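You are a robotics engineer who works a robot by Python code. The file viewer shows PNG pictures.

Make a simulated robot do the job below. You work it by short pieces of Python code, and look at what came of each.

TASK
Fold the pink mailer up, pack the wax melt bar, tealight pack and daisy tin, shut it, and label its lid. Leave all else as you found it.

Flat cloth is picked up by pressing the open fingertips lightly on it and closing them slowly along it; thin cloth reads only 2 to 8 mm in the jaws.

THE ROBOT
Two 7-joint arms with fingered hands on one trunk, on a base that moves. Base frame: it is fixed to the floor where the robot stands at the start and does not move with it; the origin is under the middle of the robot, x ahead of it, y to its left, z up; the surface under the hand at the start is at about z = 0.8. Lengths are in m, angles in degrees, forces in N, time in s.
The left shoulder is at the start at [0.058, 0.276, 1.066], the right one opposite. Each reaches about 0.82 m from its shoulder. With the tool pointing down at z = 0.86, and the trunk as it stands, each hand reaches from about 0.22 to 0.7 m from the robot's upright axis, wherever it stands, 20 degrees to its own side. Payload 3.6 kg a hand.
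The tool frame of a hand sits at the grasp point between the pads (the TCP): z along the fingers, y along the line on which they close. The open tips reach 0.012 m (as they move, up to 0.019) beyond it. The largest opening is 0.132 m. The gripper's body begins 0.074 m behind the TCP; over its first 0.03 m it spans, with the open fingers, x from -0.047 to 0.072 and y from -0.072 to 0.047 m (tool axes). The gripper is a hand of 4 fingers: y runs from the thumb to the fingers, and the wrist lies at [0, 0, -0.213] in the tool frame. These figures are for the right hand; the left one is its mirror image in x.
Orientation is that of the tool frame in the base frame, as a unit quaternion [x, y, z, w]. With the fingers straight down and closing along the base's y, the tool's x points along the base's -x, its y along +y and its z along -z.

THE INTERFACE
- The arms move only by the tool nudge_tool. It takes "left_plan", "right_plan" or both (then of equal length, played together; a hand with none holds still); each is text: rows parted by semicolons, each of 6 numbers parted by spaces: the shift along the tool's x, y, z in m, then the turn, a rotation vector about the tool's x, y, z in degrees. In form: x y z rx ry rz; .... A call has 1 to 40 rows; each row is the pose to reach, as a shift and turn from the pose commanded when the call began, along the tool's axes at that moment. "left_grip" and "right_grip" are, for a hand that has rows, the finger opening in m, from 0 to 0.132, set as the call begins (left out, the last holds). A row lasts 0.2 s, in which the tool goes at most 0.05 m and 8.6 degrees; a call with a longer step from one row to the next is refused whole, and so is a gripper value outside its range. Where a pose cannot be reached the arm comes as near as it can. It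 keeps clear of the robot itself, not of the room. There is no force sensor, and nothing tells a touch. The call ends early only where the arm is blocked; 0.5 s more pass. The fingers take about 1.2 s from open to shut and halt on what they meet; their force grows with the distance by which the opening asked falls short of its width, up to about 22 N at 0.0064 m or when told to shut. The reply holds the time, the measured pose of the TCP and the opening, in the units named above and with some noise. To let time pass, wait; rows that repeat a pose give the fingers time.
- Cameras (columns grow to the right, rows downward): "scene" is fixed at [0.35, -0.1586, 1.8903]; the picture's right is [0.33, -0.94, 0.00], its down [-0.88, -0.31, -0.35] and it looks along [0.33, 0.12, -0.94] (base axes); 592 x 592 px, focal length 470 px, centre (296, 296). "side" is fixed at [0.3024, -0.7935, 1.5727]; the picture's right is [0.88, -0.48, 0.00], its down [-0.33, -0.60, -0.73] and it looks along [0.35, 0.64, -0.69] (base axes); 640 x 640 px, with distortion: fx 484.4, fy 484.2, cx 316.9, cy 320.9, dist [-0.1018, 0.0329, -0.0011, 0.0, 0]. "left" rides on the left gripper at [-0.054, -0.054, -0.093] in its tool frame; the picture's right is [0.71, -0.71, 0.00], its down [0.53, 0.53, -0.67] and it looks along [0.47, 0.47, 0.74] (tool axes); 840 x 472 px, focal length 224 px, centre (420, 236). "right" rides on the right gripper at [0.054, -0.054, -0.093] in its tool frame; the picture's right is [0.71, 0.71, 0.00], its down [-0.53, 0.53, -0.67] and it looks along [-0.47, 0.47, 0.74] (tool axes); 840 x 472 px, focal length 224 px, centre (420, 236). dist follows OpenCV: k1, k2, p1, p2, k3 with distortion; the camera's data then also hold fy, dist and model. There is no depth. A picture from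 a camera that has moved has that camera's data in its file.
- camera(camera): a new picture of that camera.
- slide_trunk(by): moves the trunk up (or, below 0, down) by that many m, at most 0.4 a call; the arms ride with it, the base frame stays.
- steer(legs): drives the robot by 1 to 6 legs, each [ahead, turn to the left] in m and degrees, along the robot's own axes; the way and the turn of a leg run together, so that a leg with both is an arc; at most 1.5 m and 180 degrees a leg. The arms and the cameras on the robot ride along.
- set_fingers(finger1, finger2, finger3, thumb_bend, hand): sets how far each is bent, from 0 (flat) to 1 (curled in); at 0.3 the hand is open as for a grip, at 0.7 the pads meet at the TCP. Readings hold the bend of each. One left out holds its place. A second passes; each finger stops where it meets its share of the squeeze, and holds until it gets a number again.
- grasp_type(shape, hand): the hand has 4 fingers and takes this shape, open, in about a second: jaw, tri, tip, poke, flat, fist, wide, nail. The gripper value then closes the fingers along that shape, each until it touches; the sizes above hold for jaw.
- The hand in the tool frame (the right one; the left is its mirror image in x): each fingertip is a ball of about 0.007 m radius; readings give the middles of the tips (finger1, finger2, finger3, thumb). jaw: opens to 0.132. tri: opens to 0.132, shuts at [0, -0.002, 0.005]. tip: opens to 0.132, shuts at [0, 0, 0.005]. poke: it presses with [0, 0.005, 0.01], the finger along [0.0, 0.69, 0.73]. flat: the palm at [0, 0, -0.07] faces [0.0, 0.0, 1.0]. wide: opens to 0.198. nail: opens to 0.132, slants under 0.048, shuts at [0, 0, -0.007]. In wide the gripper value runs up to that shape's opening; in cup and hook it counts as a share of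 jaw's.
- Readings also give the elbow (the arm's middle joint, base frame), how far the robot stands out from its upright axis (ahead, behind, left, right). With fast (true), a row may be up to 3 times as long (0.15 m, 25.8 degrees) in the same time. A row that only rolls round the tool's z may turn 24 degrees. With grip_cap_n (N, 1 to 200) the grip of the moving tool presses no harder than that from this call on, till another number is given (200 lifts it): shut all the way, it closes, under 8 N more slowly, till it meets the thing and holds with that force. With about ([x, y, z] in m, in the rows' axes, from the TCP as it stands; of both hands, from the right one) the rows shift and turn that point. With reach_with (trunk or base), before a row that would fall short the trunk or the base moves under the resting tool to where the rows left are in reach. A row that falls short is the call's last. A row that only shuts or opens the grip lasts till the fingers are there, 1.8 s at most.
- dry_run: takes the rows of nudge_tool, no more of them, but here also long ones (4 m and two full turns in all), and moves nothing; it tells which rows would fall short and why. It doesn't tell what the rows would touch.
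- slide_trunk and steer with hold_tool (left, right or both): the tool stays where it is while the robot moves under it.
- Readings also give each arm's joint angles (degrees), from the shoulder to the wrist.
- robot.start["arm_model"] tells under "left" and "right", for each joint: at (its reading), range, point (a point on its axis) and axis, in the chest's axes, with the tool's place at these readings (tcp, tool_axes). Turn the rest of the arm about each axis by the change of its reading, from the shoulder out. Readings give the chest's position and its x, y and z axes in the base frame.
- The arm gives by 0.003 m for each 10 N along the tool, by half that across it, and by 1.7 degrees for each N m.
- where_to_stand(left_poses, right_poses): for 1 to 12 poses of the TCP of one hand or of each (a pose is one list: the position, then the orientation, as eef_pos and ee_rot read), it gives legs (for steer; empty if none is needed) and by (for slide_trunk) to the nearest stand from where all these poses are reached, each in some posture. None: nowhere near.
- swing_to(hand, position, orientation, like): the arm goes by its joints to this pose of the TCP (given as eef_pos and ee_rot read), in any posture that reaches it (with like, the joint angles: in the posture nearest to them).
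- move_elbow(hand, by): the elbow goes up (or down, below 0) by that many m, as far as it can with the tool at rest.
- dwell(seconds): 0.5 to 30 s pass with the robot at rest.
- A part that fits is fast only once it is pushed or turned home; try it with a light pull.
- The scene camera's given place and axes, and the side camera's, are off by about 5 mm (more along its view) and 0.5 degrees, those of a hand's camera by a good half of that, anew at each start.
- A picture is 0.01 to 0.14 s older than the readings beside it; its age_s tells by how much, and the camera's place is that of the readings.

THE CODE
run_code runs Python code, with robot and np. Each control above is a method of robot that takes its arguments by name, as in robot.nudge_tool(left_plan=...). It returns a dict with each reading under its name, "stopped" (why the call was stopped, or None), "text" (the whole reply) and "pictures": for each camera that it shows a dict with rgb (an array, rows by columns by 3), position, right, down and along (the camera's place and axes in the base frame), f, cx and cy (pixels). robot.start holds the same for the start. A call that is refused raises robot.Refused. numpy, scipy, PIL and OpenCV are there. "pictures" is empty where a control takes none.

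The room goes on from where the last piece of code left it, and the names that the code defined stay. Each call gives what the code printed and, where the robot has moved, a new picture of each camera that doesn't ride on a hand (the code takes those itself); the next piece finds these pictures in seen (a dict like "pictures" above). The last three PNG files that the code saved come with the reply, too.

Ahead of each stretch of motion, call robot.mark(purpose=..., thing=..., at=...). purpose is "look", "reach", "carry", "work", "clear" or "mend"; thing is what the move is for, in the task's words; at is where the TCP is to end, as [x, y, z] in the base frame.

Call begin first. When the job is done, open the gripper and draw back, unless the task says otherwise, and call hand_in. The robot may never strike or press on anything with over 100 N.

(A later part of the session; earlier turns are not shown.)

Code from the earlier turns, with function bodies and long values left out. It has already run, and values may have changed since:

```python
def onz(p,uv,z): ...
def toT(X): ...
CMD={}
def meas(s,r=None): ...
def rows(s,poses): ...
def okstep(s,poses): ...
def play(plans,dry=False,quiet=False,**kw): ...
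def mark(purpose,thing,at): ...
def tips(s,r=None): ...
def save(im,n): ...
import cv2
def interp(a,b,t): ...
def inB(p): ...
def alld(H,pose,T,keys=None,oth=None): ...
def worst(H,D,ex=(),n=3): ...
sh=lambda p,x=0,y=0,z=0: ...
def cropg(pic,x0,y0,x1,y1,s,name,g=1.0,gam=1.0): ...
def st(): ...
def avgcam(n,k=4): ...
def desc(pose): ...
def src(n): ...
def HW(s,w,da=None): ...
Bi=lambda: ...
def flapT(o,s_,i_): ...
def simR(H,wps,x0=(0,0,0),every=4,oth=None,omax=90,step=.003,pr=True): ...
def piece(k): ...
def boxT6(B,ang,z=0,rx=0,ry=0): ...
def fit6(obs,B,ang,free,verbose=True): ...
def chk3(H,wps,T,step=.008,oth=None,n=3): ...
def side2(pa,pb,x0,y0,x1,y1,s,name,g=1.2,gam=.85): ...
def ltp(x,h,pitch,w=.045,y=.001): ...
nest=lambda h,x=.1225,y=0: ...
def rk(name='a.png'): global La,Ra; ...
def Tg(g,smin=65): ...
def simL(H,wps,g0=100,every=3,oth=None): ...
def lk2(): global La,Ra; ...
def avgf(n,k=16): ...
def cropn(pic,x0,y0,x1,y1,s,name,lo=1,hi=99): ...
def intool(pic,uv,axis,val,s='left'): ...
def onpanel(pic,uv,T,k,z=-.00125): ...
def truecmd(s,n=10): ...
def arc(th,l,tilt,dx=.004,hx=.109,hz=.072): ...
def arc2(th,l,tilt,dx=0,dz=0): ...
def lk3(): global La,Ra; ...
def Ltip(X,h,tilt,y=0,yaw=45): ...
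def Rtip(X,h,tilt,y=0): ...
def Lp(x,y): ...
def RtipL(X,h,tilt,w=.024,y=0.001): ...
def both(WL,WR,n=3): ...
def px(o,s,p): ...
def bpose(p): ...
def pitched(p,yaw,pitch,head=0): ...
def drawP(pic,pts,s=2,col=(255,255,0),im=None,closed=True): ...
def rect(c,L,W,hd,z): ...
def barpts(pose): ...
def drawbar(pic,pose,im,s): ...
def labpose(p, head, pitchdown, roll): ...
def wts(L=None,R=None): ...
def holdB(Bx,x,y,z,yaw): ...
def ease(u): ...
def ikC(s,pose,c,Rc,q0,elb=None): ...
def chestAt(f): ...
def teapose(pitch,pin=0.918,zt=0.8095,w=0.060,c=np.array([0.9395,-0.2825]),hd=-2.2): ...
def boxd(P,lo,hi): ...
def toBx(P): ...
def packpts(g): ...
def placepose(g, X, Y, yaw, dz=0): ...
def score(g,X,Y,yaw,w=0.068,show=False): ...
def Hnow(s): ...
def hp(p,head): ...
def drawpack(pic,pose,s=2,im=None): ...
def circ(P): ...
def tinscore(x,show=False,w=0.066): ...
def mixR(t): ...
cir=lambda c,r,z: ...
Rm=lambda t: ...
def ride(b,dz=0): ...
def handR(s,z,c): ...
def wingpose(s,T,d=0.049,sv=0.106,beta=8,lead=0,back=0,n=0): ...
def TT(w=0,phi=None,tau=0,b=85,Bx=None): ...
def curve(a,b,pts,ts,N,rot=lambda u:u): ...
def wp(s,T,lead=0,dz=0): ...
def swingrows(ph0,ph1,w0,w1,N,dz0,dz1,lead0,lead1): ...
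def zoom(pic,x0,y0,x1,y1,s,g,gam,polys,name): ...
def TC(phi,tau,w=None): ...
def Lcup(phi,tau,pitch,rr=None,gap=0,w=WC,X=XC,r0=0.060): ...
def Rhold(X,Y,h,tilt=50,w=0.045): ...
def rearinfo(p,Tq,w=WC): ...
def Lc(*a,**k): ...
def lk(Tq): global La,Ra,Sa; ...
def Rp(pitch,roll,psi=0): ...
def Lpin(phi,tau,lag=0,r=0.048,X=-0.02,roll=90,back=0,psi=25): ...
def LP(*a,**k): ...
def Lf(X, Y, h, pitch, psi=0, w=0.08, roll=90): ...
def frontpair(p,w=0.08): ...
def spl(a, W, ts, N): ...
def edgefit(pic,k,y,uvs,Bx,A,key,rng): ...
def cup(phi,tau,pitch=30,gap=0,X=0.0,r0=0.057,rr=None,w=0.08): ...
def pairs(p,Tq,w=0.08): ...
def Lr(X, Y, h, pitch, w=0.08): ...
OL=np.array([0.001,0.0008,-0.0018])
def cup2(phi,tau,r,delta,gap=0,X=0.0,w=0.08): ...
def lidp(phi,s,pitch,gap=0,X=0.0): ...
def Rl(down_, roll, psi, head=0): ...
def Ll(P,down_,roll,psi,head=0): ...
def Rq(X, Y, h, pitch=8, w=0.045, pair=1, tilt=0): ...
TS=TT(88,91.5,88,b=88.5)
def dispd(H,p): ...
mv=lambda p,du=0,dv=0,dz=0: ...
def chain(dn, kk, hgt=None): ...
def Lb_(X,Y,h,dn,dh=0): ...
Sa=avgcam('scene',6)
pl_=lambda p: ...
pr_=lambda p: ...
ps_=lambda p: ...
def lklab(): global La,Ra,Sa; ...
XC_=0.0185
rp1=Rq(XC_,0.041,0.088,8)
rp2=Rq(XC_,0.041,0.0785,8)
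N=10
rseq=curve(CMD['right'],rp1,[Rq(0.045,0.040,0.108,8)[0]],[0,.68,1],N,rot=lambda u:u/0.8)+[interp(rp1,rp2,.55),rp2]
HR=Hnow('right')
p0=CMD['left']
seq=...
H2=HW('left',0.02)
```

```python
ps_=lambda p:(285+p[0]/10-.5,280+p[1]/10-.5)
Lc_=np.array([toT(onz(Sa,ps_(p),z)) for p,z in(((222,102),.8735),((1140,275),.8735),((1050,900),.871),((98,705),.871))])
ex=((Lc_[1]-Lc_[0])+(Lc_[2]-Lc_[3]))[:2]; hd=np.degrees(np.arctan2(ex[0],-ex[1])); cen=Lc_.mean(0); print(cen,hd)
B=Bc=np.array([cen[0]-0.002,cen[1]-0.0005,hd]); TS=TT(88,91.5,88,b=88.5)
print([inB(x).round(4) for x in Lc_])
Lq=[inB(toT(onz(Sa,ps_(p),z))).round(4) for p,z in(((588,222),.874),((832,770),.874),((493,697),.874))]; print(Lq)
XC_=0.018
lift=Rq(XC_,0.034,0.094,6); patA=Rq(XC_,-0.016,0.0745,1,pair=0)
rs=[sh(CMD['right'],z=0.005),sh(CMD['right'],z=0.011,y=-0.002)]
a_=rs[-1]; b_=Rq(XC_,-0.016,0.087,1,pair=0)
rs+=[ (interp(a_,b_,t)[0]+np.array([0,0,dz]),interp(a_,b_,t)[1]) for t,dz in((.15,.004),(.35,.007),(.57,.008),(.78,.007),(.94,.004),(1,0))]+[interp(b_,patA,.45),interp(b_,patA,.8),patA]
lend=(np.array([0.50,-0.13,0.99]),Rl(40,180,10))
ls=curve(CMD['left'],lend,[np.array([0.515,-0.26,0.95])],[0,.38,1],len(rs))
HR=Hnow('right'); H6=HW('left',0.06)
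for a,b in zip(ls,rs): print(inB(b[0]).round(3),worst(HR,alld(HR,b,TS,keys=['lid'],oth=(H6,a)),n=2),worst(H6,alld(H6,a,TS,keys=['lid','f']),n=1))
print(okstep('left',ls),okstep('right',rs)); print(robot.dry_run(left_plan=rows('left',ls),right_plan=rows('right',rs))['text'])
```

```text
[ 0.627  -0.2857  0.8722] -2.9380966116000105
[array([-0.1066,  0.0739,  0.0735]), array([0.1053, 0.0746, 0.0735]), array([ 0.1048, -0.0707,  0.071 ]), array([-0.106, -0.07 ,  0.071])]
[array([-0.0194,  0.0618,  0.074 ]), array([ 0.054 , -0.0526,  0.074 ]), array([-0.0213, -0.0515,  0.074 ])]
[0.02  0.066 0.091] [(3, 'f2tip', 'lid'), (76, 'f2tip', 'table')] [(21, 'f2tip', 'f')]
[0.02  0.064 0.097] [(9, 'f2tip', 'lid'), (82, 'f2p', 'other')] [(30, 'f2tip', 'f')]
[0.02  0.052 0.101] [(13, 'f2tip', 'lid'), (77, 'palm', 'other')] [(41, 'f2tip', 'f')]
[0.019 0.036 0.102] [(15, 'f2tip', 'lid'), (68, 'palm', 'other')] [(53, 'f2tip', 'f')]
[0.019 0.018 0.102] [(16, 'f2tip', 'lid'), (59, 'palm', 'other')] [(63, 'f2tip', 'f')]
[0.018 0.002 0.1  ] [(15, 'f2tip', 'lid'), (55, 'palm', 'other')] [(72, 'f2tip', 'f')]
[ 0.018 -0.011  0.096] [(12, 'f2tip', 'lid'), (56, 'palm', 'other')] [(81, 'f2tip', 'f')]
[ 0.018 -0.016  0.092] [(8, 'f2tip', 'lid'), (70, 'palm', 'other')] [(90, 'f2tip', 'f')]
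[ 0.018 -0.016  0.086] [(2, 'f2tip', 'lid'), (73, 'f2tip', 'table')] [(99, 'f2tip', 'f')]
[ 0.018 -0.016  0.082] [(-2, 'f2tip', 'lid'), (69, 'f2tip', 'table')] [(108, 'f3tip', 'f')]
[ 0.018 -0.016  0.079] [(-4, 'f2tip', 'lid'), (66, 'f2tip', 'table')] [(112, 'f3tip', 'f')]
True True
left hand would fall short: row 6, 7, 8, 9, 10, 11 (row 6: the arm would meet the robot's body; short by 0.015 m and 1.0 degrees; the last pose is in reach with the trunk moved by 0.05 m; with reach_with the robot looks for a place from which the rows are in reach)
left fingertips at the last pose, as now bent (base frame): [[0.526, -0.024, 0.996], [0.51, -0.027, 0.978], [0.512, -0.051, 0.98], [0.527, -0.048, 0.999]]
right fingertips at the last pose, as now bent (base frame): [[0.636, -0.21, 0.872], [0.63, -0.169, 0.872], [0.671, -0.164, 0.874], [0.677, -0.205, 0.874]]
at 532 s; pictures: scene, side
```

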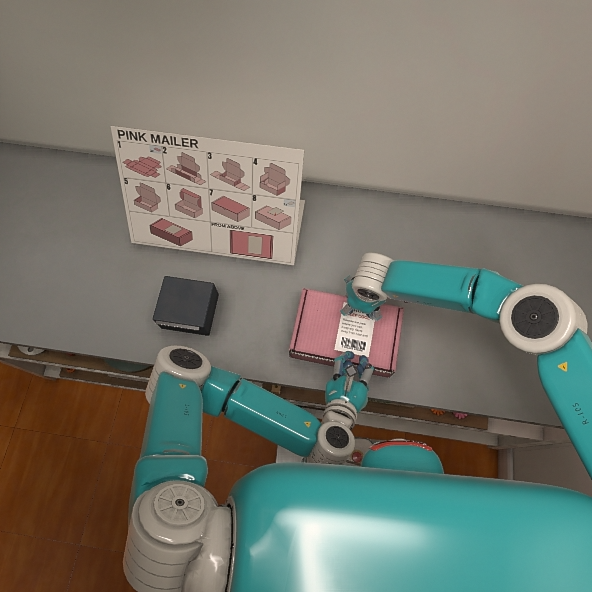

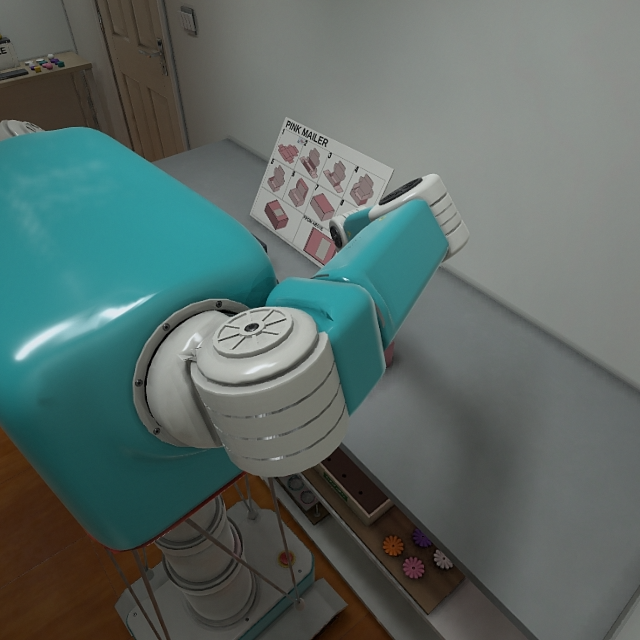

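```python
lend=(np.array([0.545,-0.085,0.945]),Rl(18,180,28))
ls=curve(CMD['left'],lend,[np.array([0.540,-0.24,0.937])],[0,.36,1],len(rs))
for a,b in list(zip(ls,rs))[::2]: print(worst(HR,alld(HR,b,TS,keys=['lid'],oth=(H6,a)),n=3),worst(H6,alld(H6,a,TS,keys=['lid','f','oL']),n=1),dispd(H6,a))
print(okstep('left',ls),okstep('right',rs)); t_=robot.dry_run(left_plan=rows('left',ls),right_plan=rows('right',rs))['text']; print(t_)
```

```text
[(3, 'f2tip', 'lid'), (73, 'f2p', 'other'), (76, 'f2tip', 'table')] [(17, 'f2tip', 'f')] 275
[(13, 'f2tip', 'lid'), (66, 'f2p', 'other'), (85, 'f2tip', 'table')] [(25, 'f2tip', 'f')] 244
[(16, 'f2tip', 'lid'), (49, 'f2p', 'other'), (88, 'f2tip', 'table')] [(31, 'f2tip', 'f')] 201
[(12, 'f2tip', 'lid'), (66, 'f2p', 'other'), (83, 'f2tip', 'table')] [(37, 'f2tip', 'oL')] 150
[(2, 'f2tip', 'lid'), (73, 'f2tip', 'table'), (110, 'f2p', 'other')] [(51, 'f3tip', 'f')] 101
[(-4, 'f2tip', 'lid'), (66, 'f2tip', 'table'), (145, 'f2p', 'other')] [(72, 'f3tip', 'oL')] 67
True True
every row is in reach
left fingertips at the last pose, as now bent (base frame): [[0.562, 0.026, 0.955], [0.555, 0.024, 0.932], [0.549, 0.001, 0.935], [0.556, 0.003, 0.958]]
right fingertips at the last pose, as now bent (base frame): [[0.636, -0.21, 0.872], [0.63, -0.169, 0.872], [0.671, -0.164, 0.874], [0.677, -0.205, 0.874]]
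at 532 s; pictures: scene, side
```

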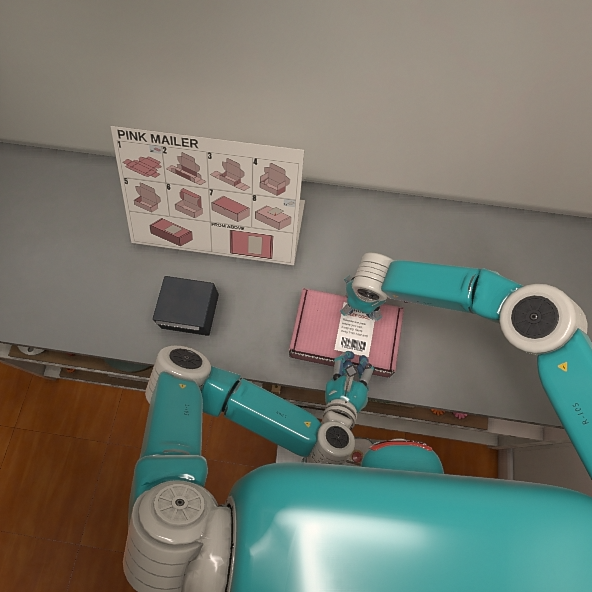

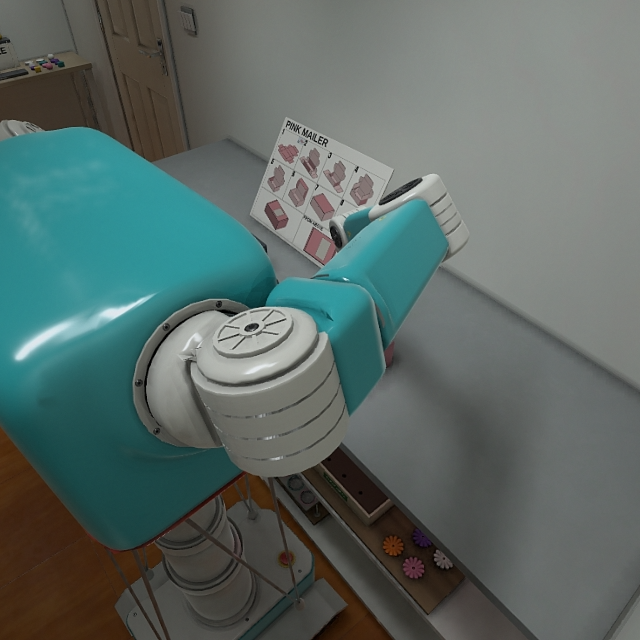

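```python
mark('work','label',rs[-1][0])
r=play({'left':ls,'right':rs},left_grip=0.06); print([inB(t).round(4) for t in tips('right')])
Ra=avgcam('right',3); La=avgcam('left',3); cropg(Ra,230,60,700,360,3.4,'a.png',1.1,.9); cropg(La,380,0,840,300,3.4,'b.png',1.1,.9)
```

```text
TEXT ["left joints allow a turn about the tool's z of: [90.0, -260.0]", "right joints allow a turn about the tool's z of: [40.0, -300.0]"]
left p [ 0.5422 -0.0866  0.947 ] err mm [-2.8 -1.6  2. ] rot err [ 0.2  0.  -0.1] w 0.0598 q [44.4, 75.2, -110.6, 125.2, -73.5, -53.3, -83.4] elbow [0.329 0.205 1.223]
right p [ 0.6093 -0.3024  0.8841] err mm [1.3 0.9 4.6] rot err [-0.2 -0.4  0.2] w 0.0455 q [93.3, 3.6, -113.9, 72.2, -78.2, 50.7, 134.6] elbow [ 0.558 -0.526  1.275]
[array([ 0.0364, -0.0342,  0.0781]), array([-0.0021, -0.0345,  0.079 ]), array([-0.0025,  0.0054,  0.0793]), array([0.0376, 0.005 , 0.0801])]
at 535 s; pictures: scene, side, a.png, b.png
```

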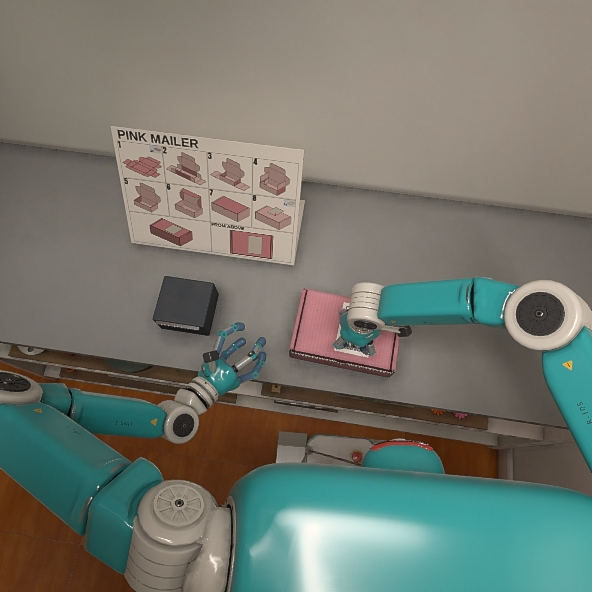

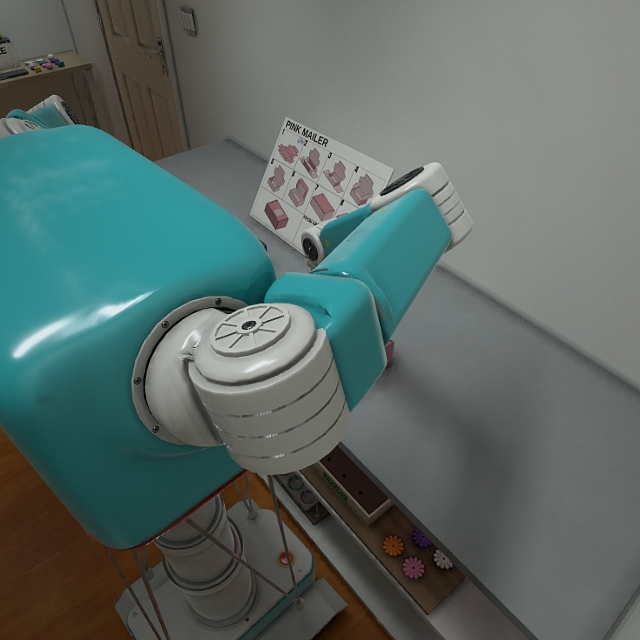

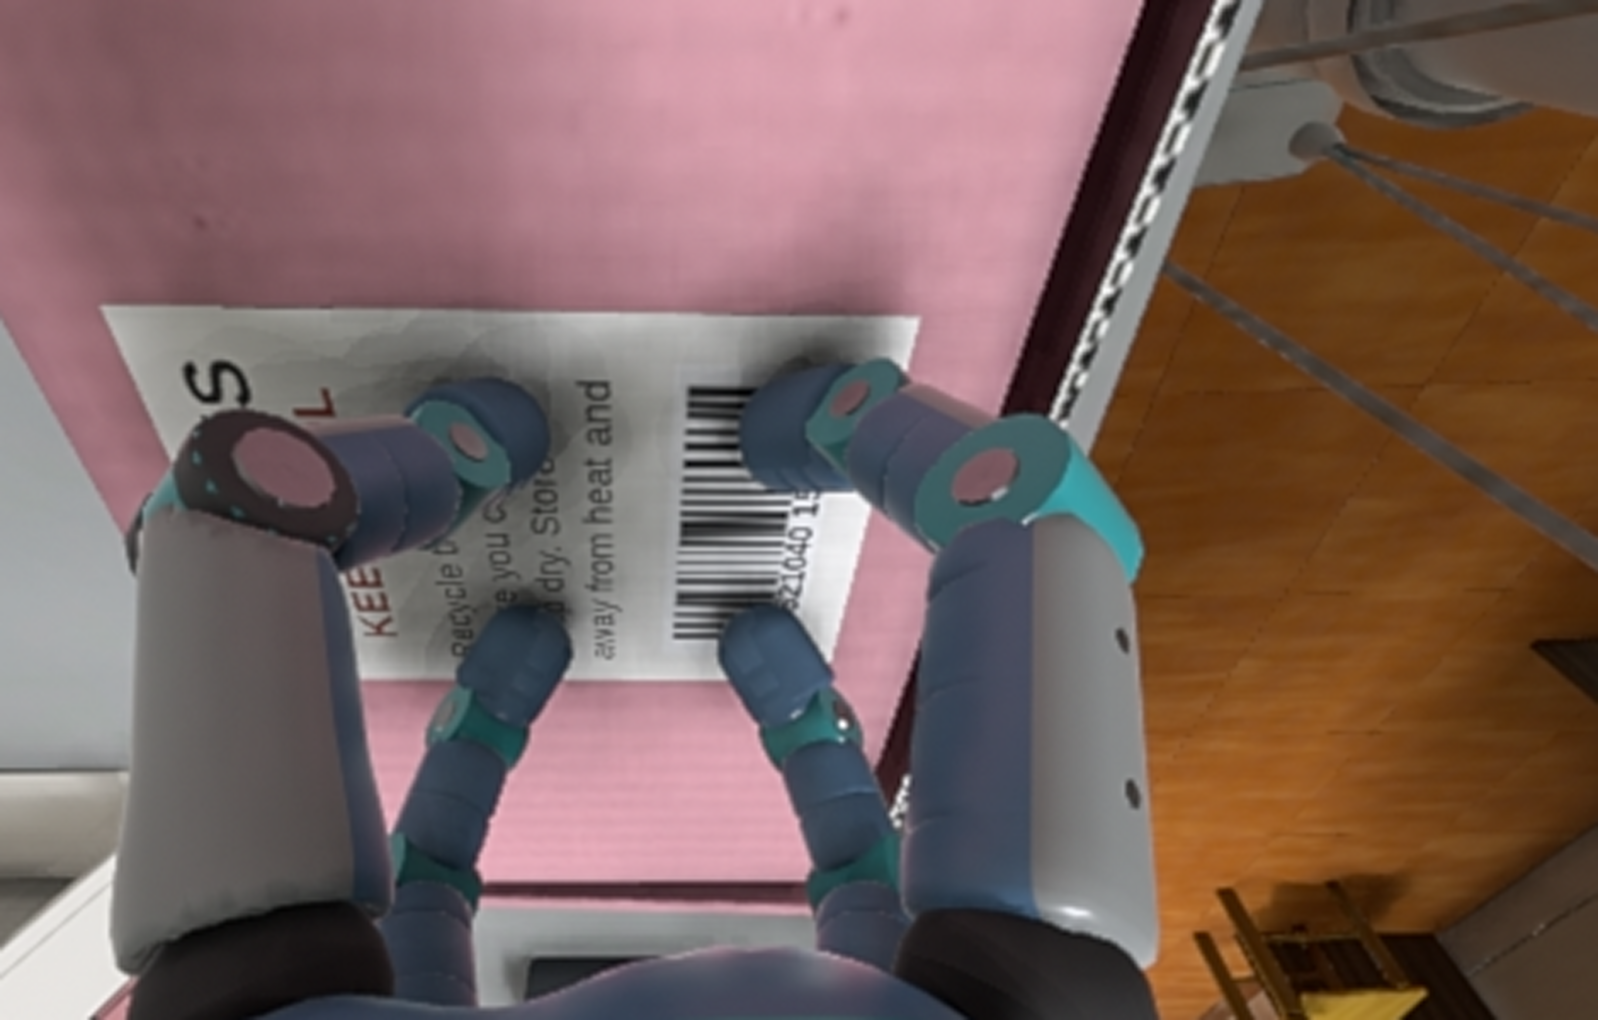

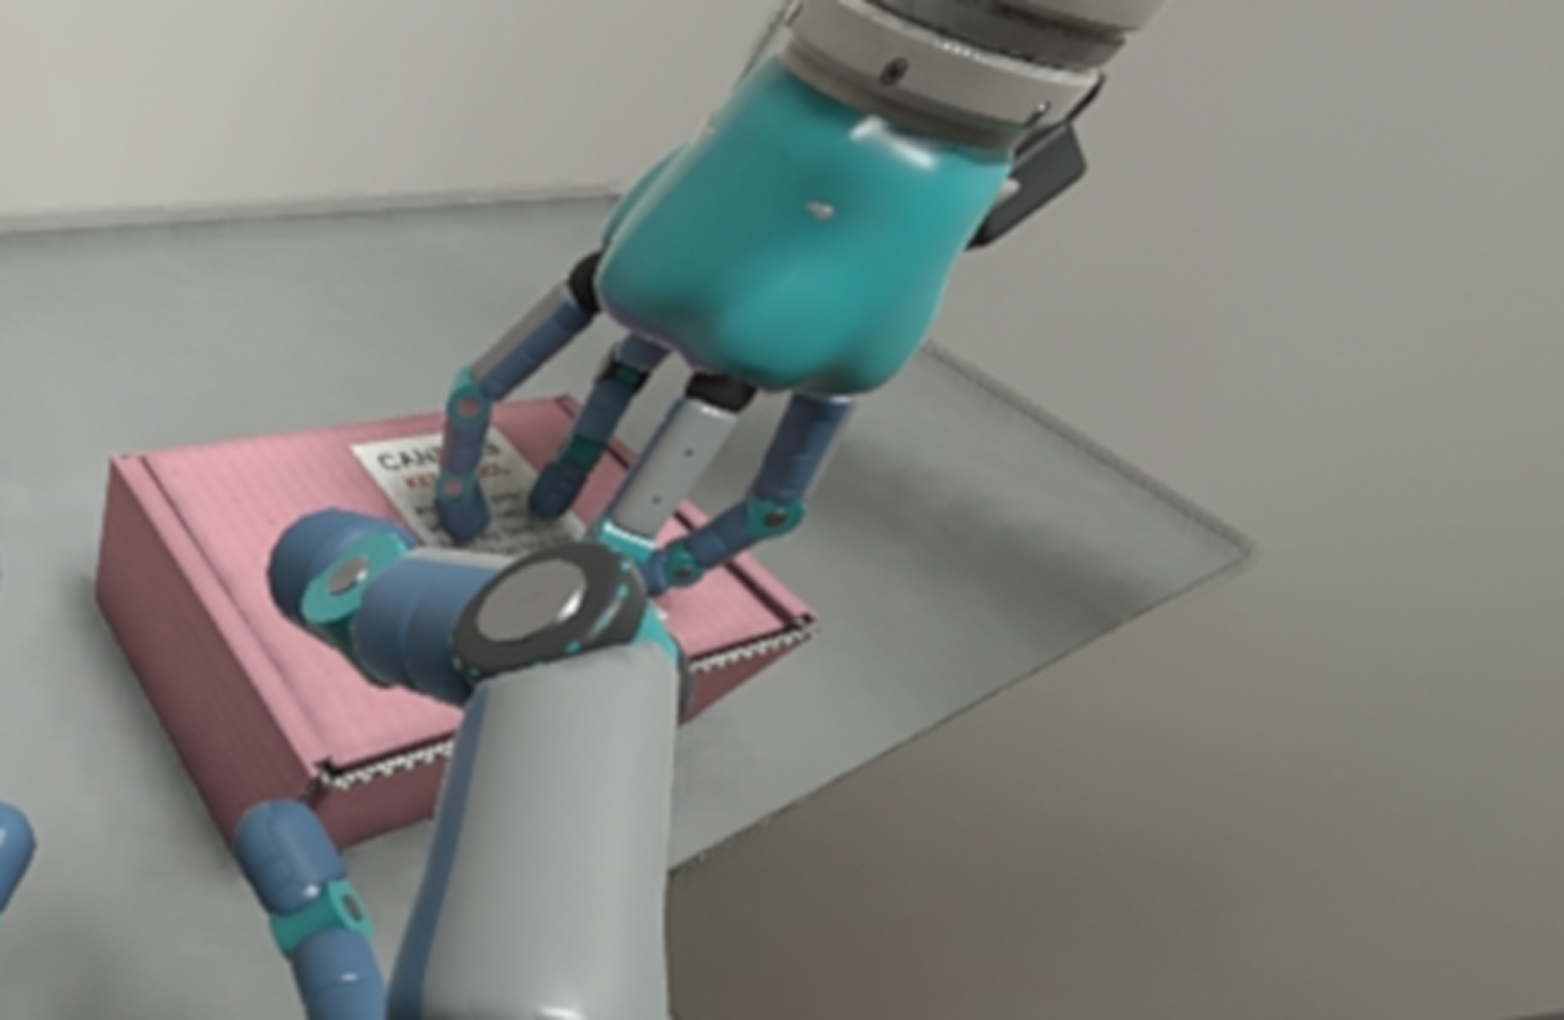

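```python
p0=CMD['right']; seq=[sh(p0,z=0.005),sh(p0,z=0.012),sh(p0,z=0.020,x=0.001)]
mark('clear','label',seq[-1][0])
r=play({'right':seq})
Ra=avgcam('right',5); La=avgcam('left',3); cropg(Ra,230,90,700,390,3.4,'a.png',1.1,.9); cropg(La,440,90,640,240,8,'b.png',1.1,.9)
```

```text
TEXT ["right joints allow a turn about the tool's z of: [40.0, -300.0]"]
right p [ 0.6098 -0.3039  0.8972] err mm [ 1.9  0.4 -2.3] rot err [ 0.1 -0.2  0.2] w 0.0449 q [95.0, 5.4, -113.0, 74.9, -77.5, 51.2, 135.0] elbow [ 0.565 -0.532  1.289]
at 536 s; pictures: scene, side, a.png, b.png
```

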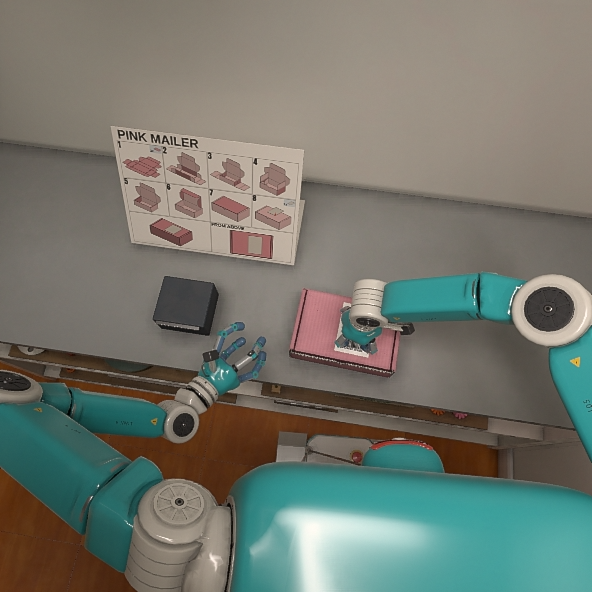

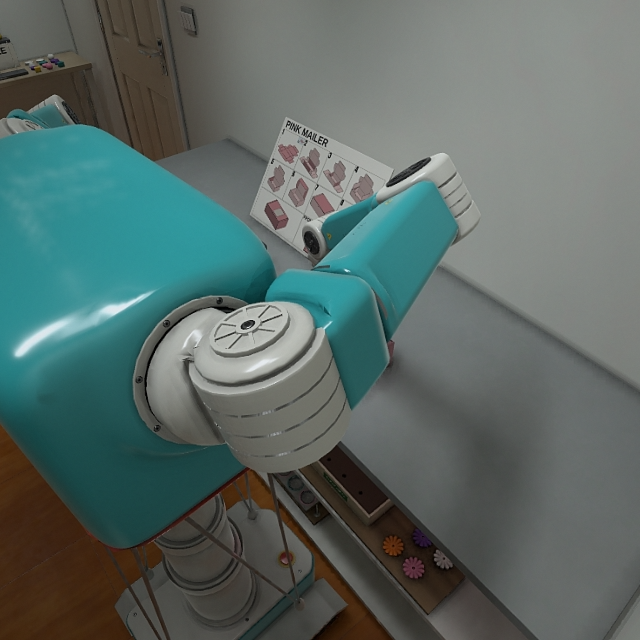

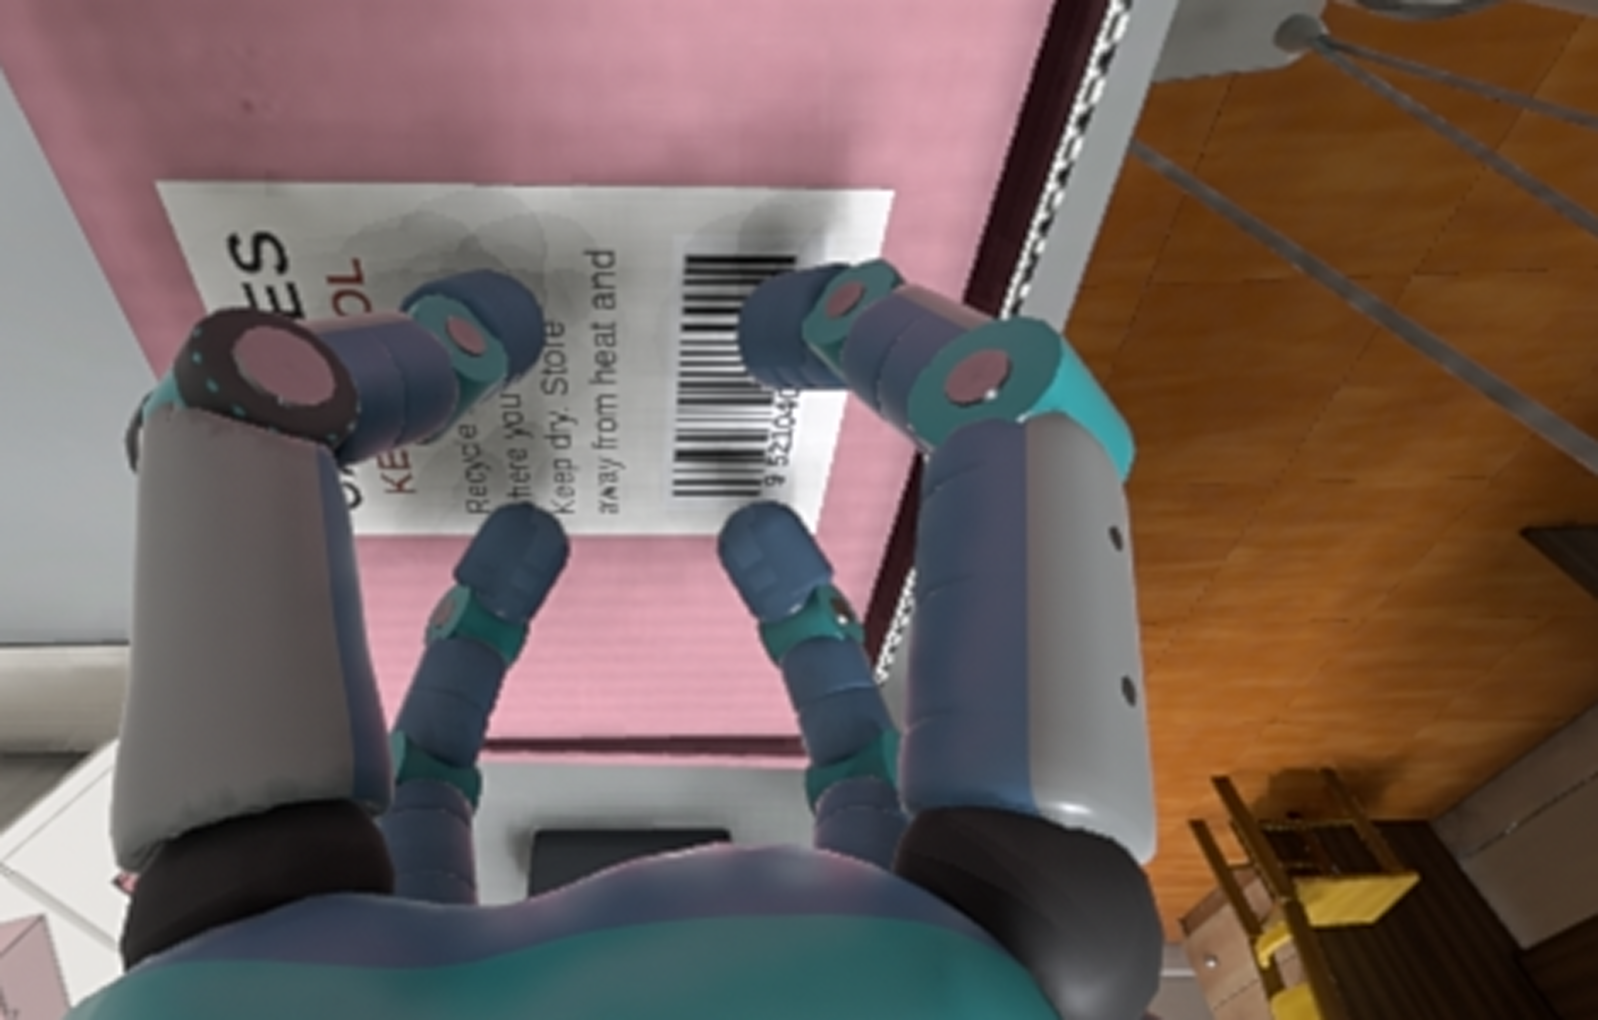

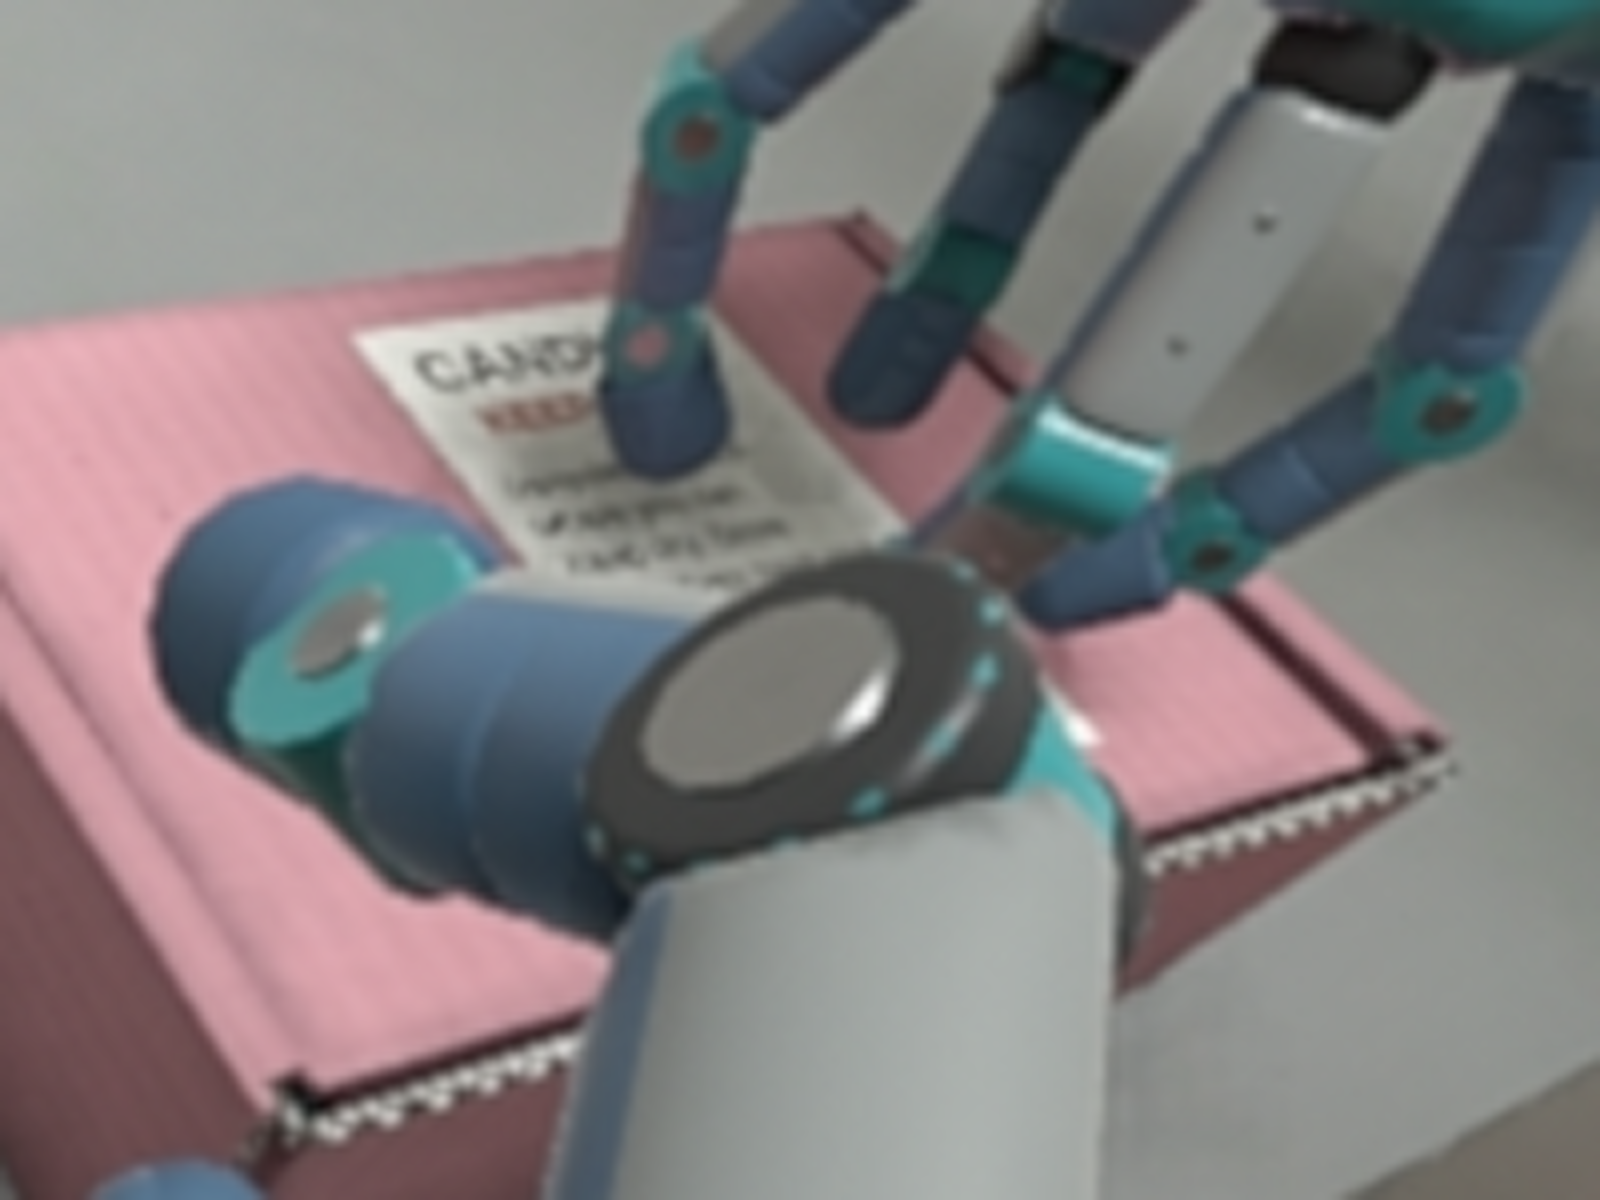

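```python
rend=Rq(0.215,-0.02,0.185,5,pair=0,tilt=15)
N=10; rs=curve(CMD['right'],rend,[Rq(0.07,-0.017,0.14,1,pair=0)[0]],[0,.35,1],N)
assert okstep('right',rs)
t_=robot.dry_run(right_plan=rows('right',rs))['text']; print(t_)
if t_.startswith('every'):
    mark('clear','pink mailer',rs[-1][0])
    r=play({'right':rs},right_grip=0.08)
    Sa=avgcam('scene',6); Ra=avgcam('right',3); La=avgcam('left',3)
    cropg(Sa,280,280,420,390,10,'a.png',1.0,1.0); save(cv2.resize(Ra['rgb'],None,fx=2,fy=2,interpolation=cv2.INTER_CUBIC),'b.png')
    S00=robot.start['pictures']['scene']['rgb']; save(cv2.resize(np.concatenate([S00,Sa['rgb']],1),None,fx=1.6,fy=1.6,interpolation=cv2.INTER_CUBIC),'c.png')
```

```text
every row is in reach
right fingertips at the last pose, as now bent (base frame): [[0.658, -0.405, 0.977], [0.652, -0.366, 0.987], [0.693, -0.361, 0.991], [0.7, -0.4, 0.98]]
TEXT ["right joints allow a turn about the tool's z of: [30.0, -350.0]"]
right p [ 0.5945 -0.5026  0.9864] err mm [ 1.  -1.5 -3.4] rot err [0.  0.1 0.1] w 0.0797 q [103.2, 52.9, -122.6, 124.0, -104.1, 31.9, 144.9] elbow [ 0.542 -0.765  1.392]
at 538 s; pictures: scene, side, a.png, b.png, c.png
```

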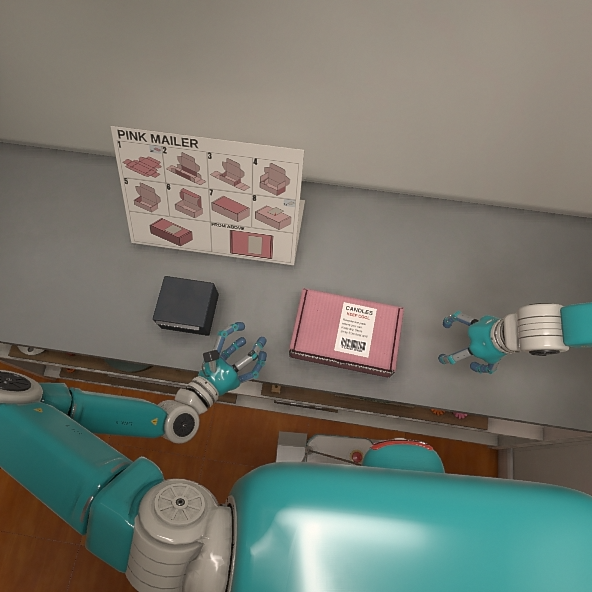

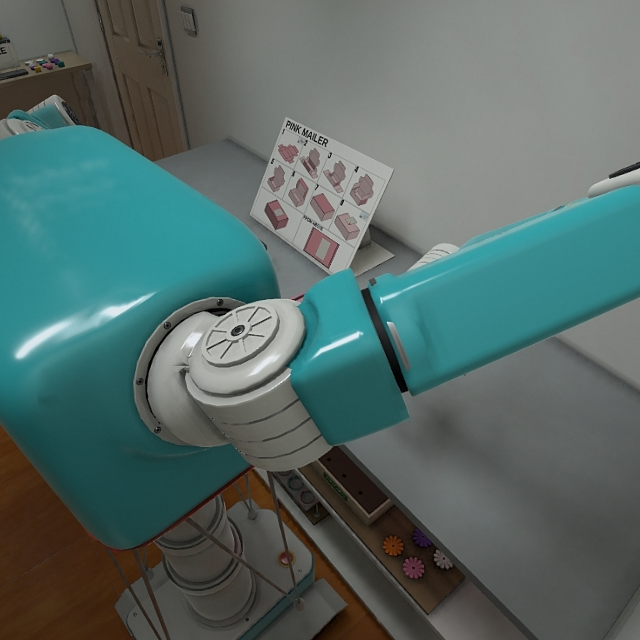

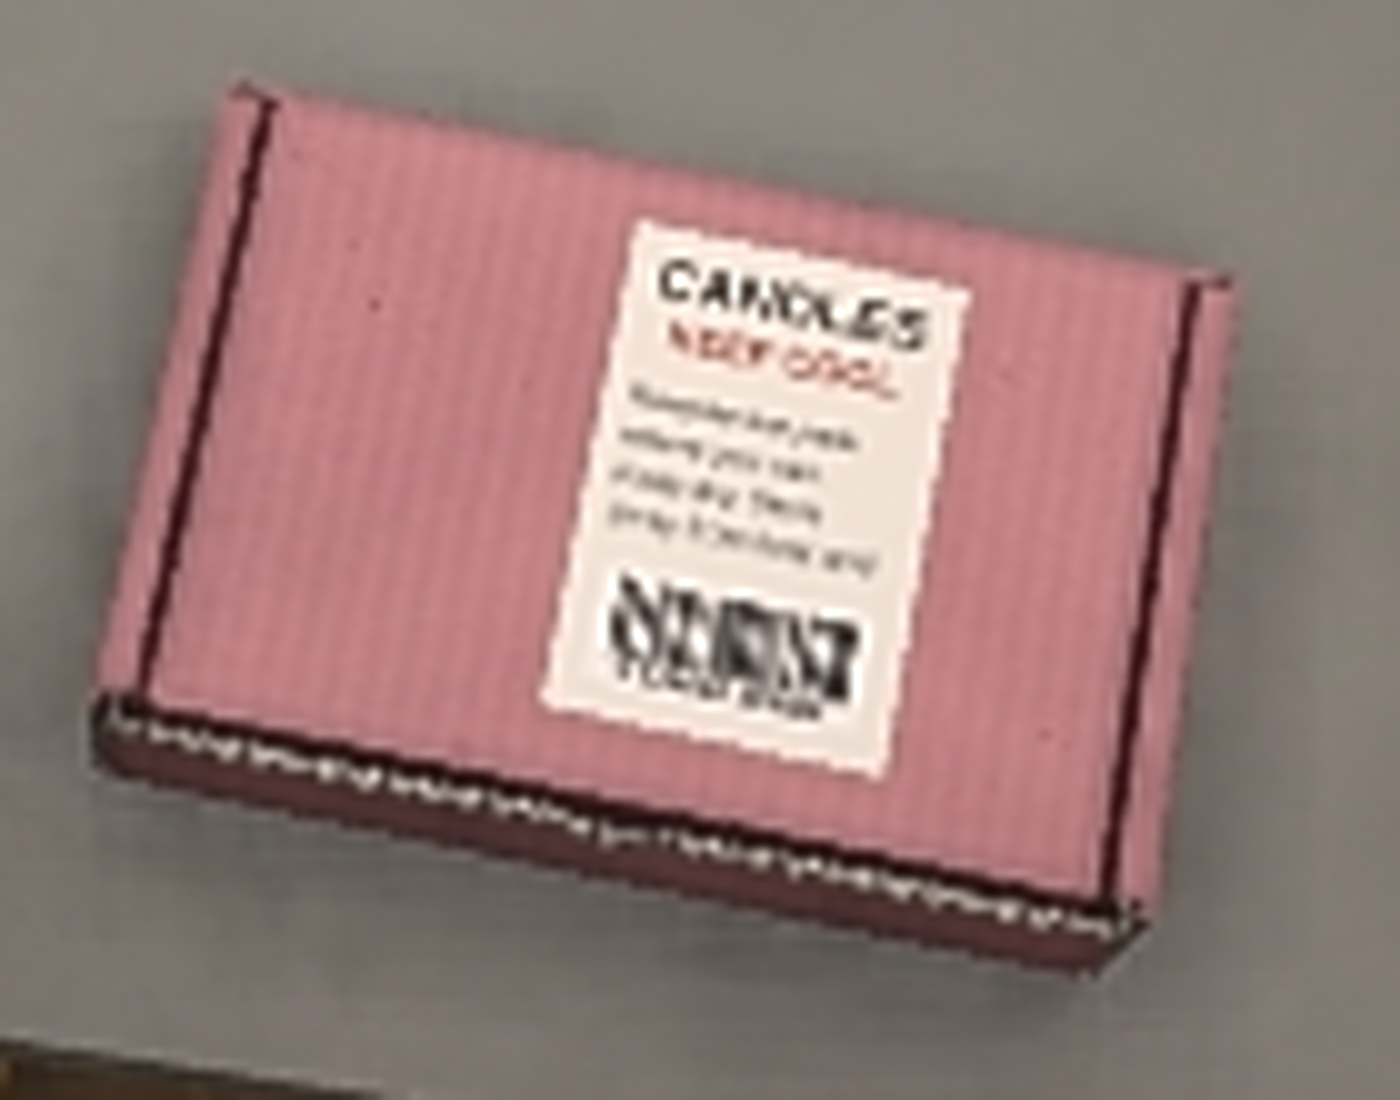

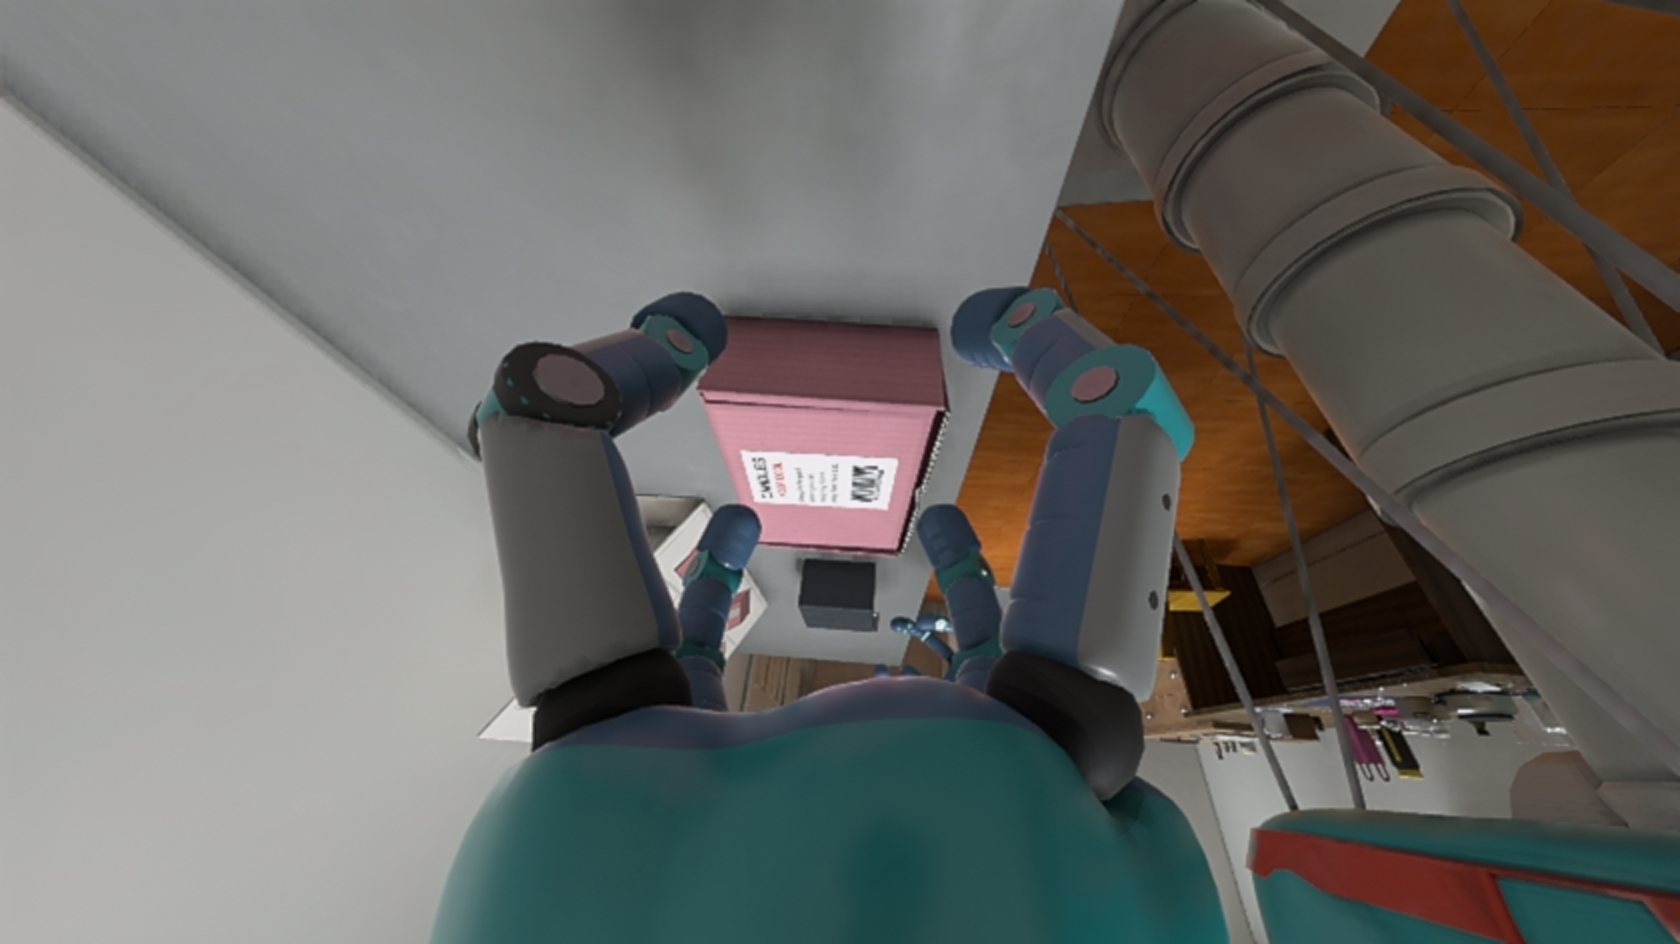

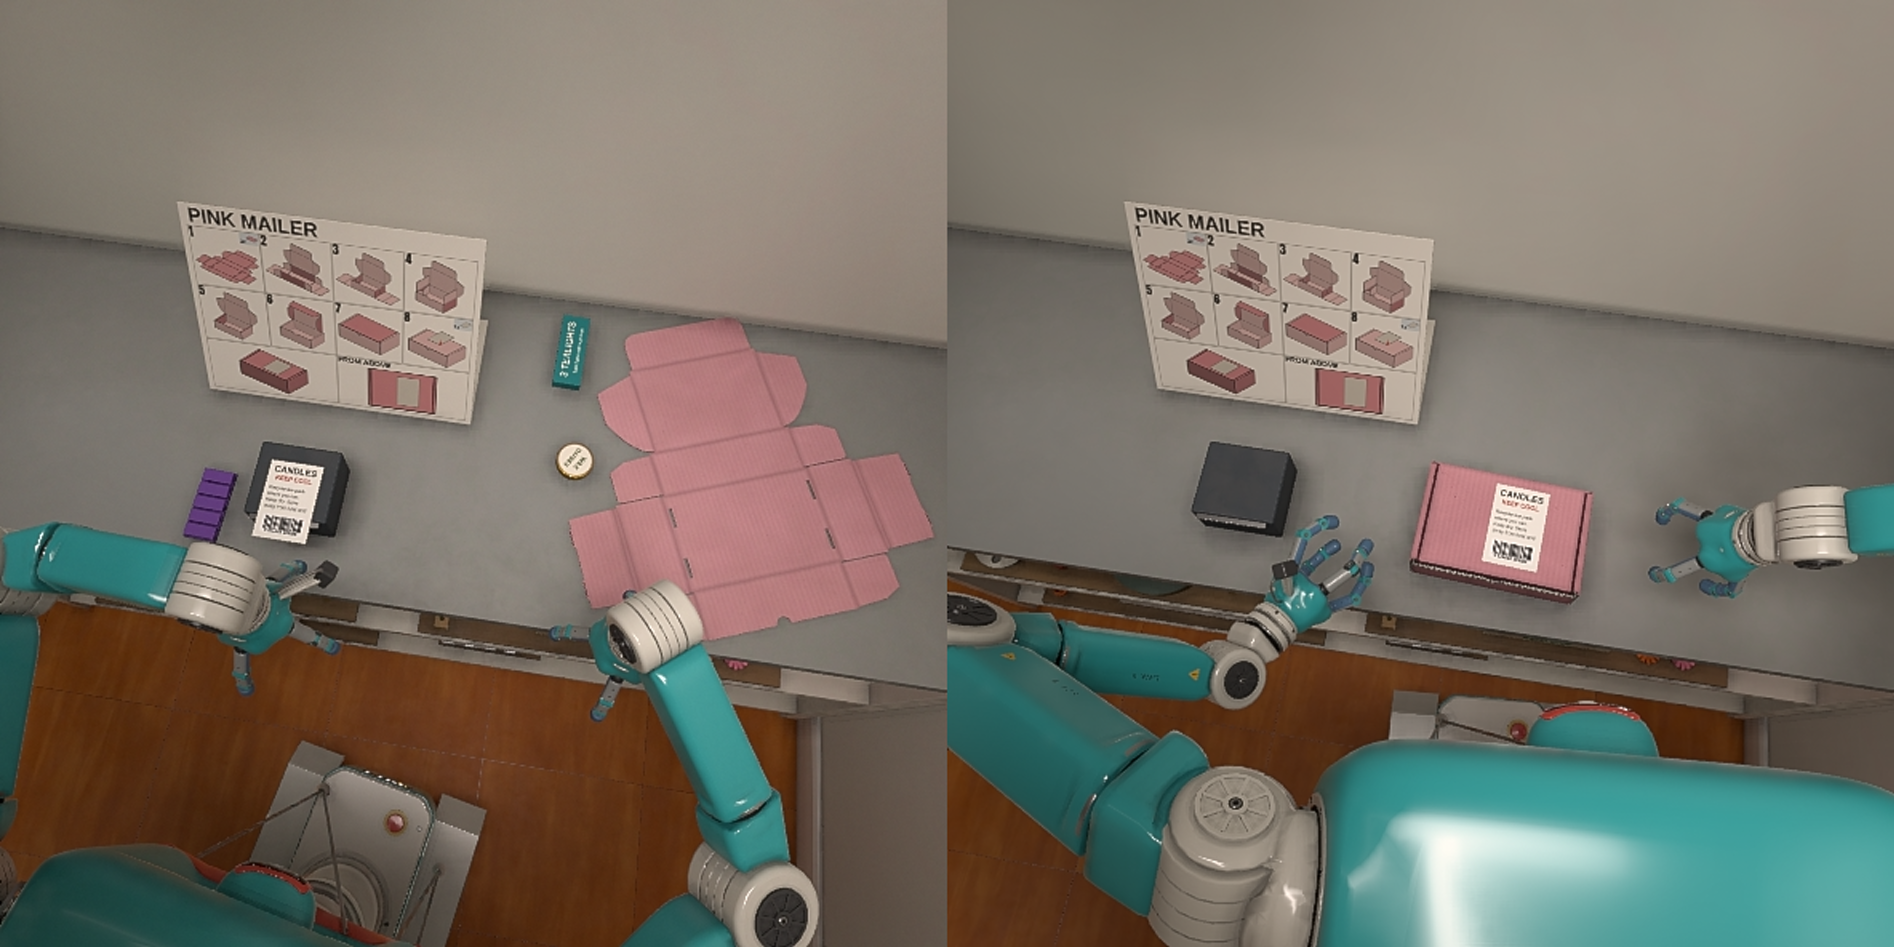

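Request:
hand_in()

```text
Handed in.
```

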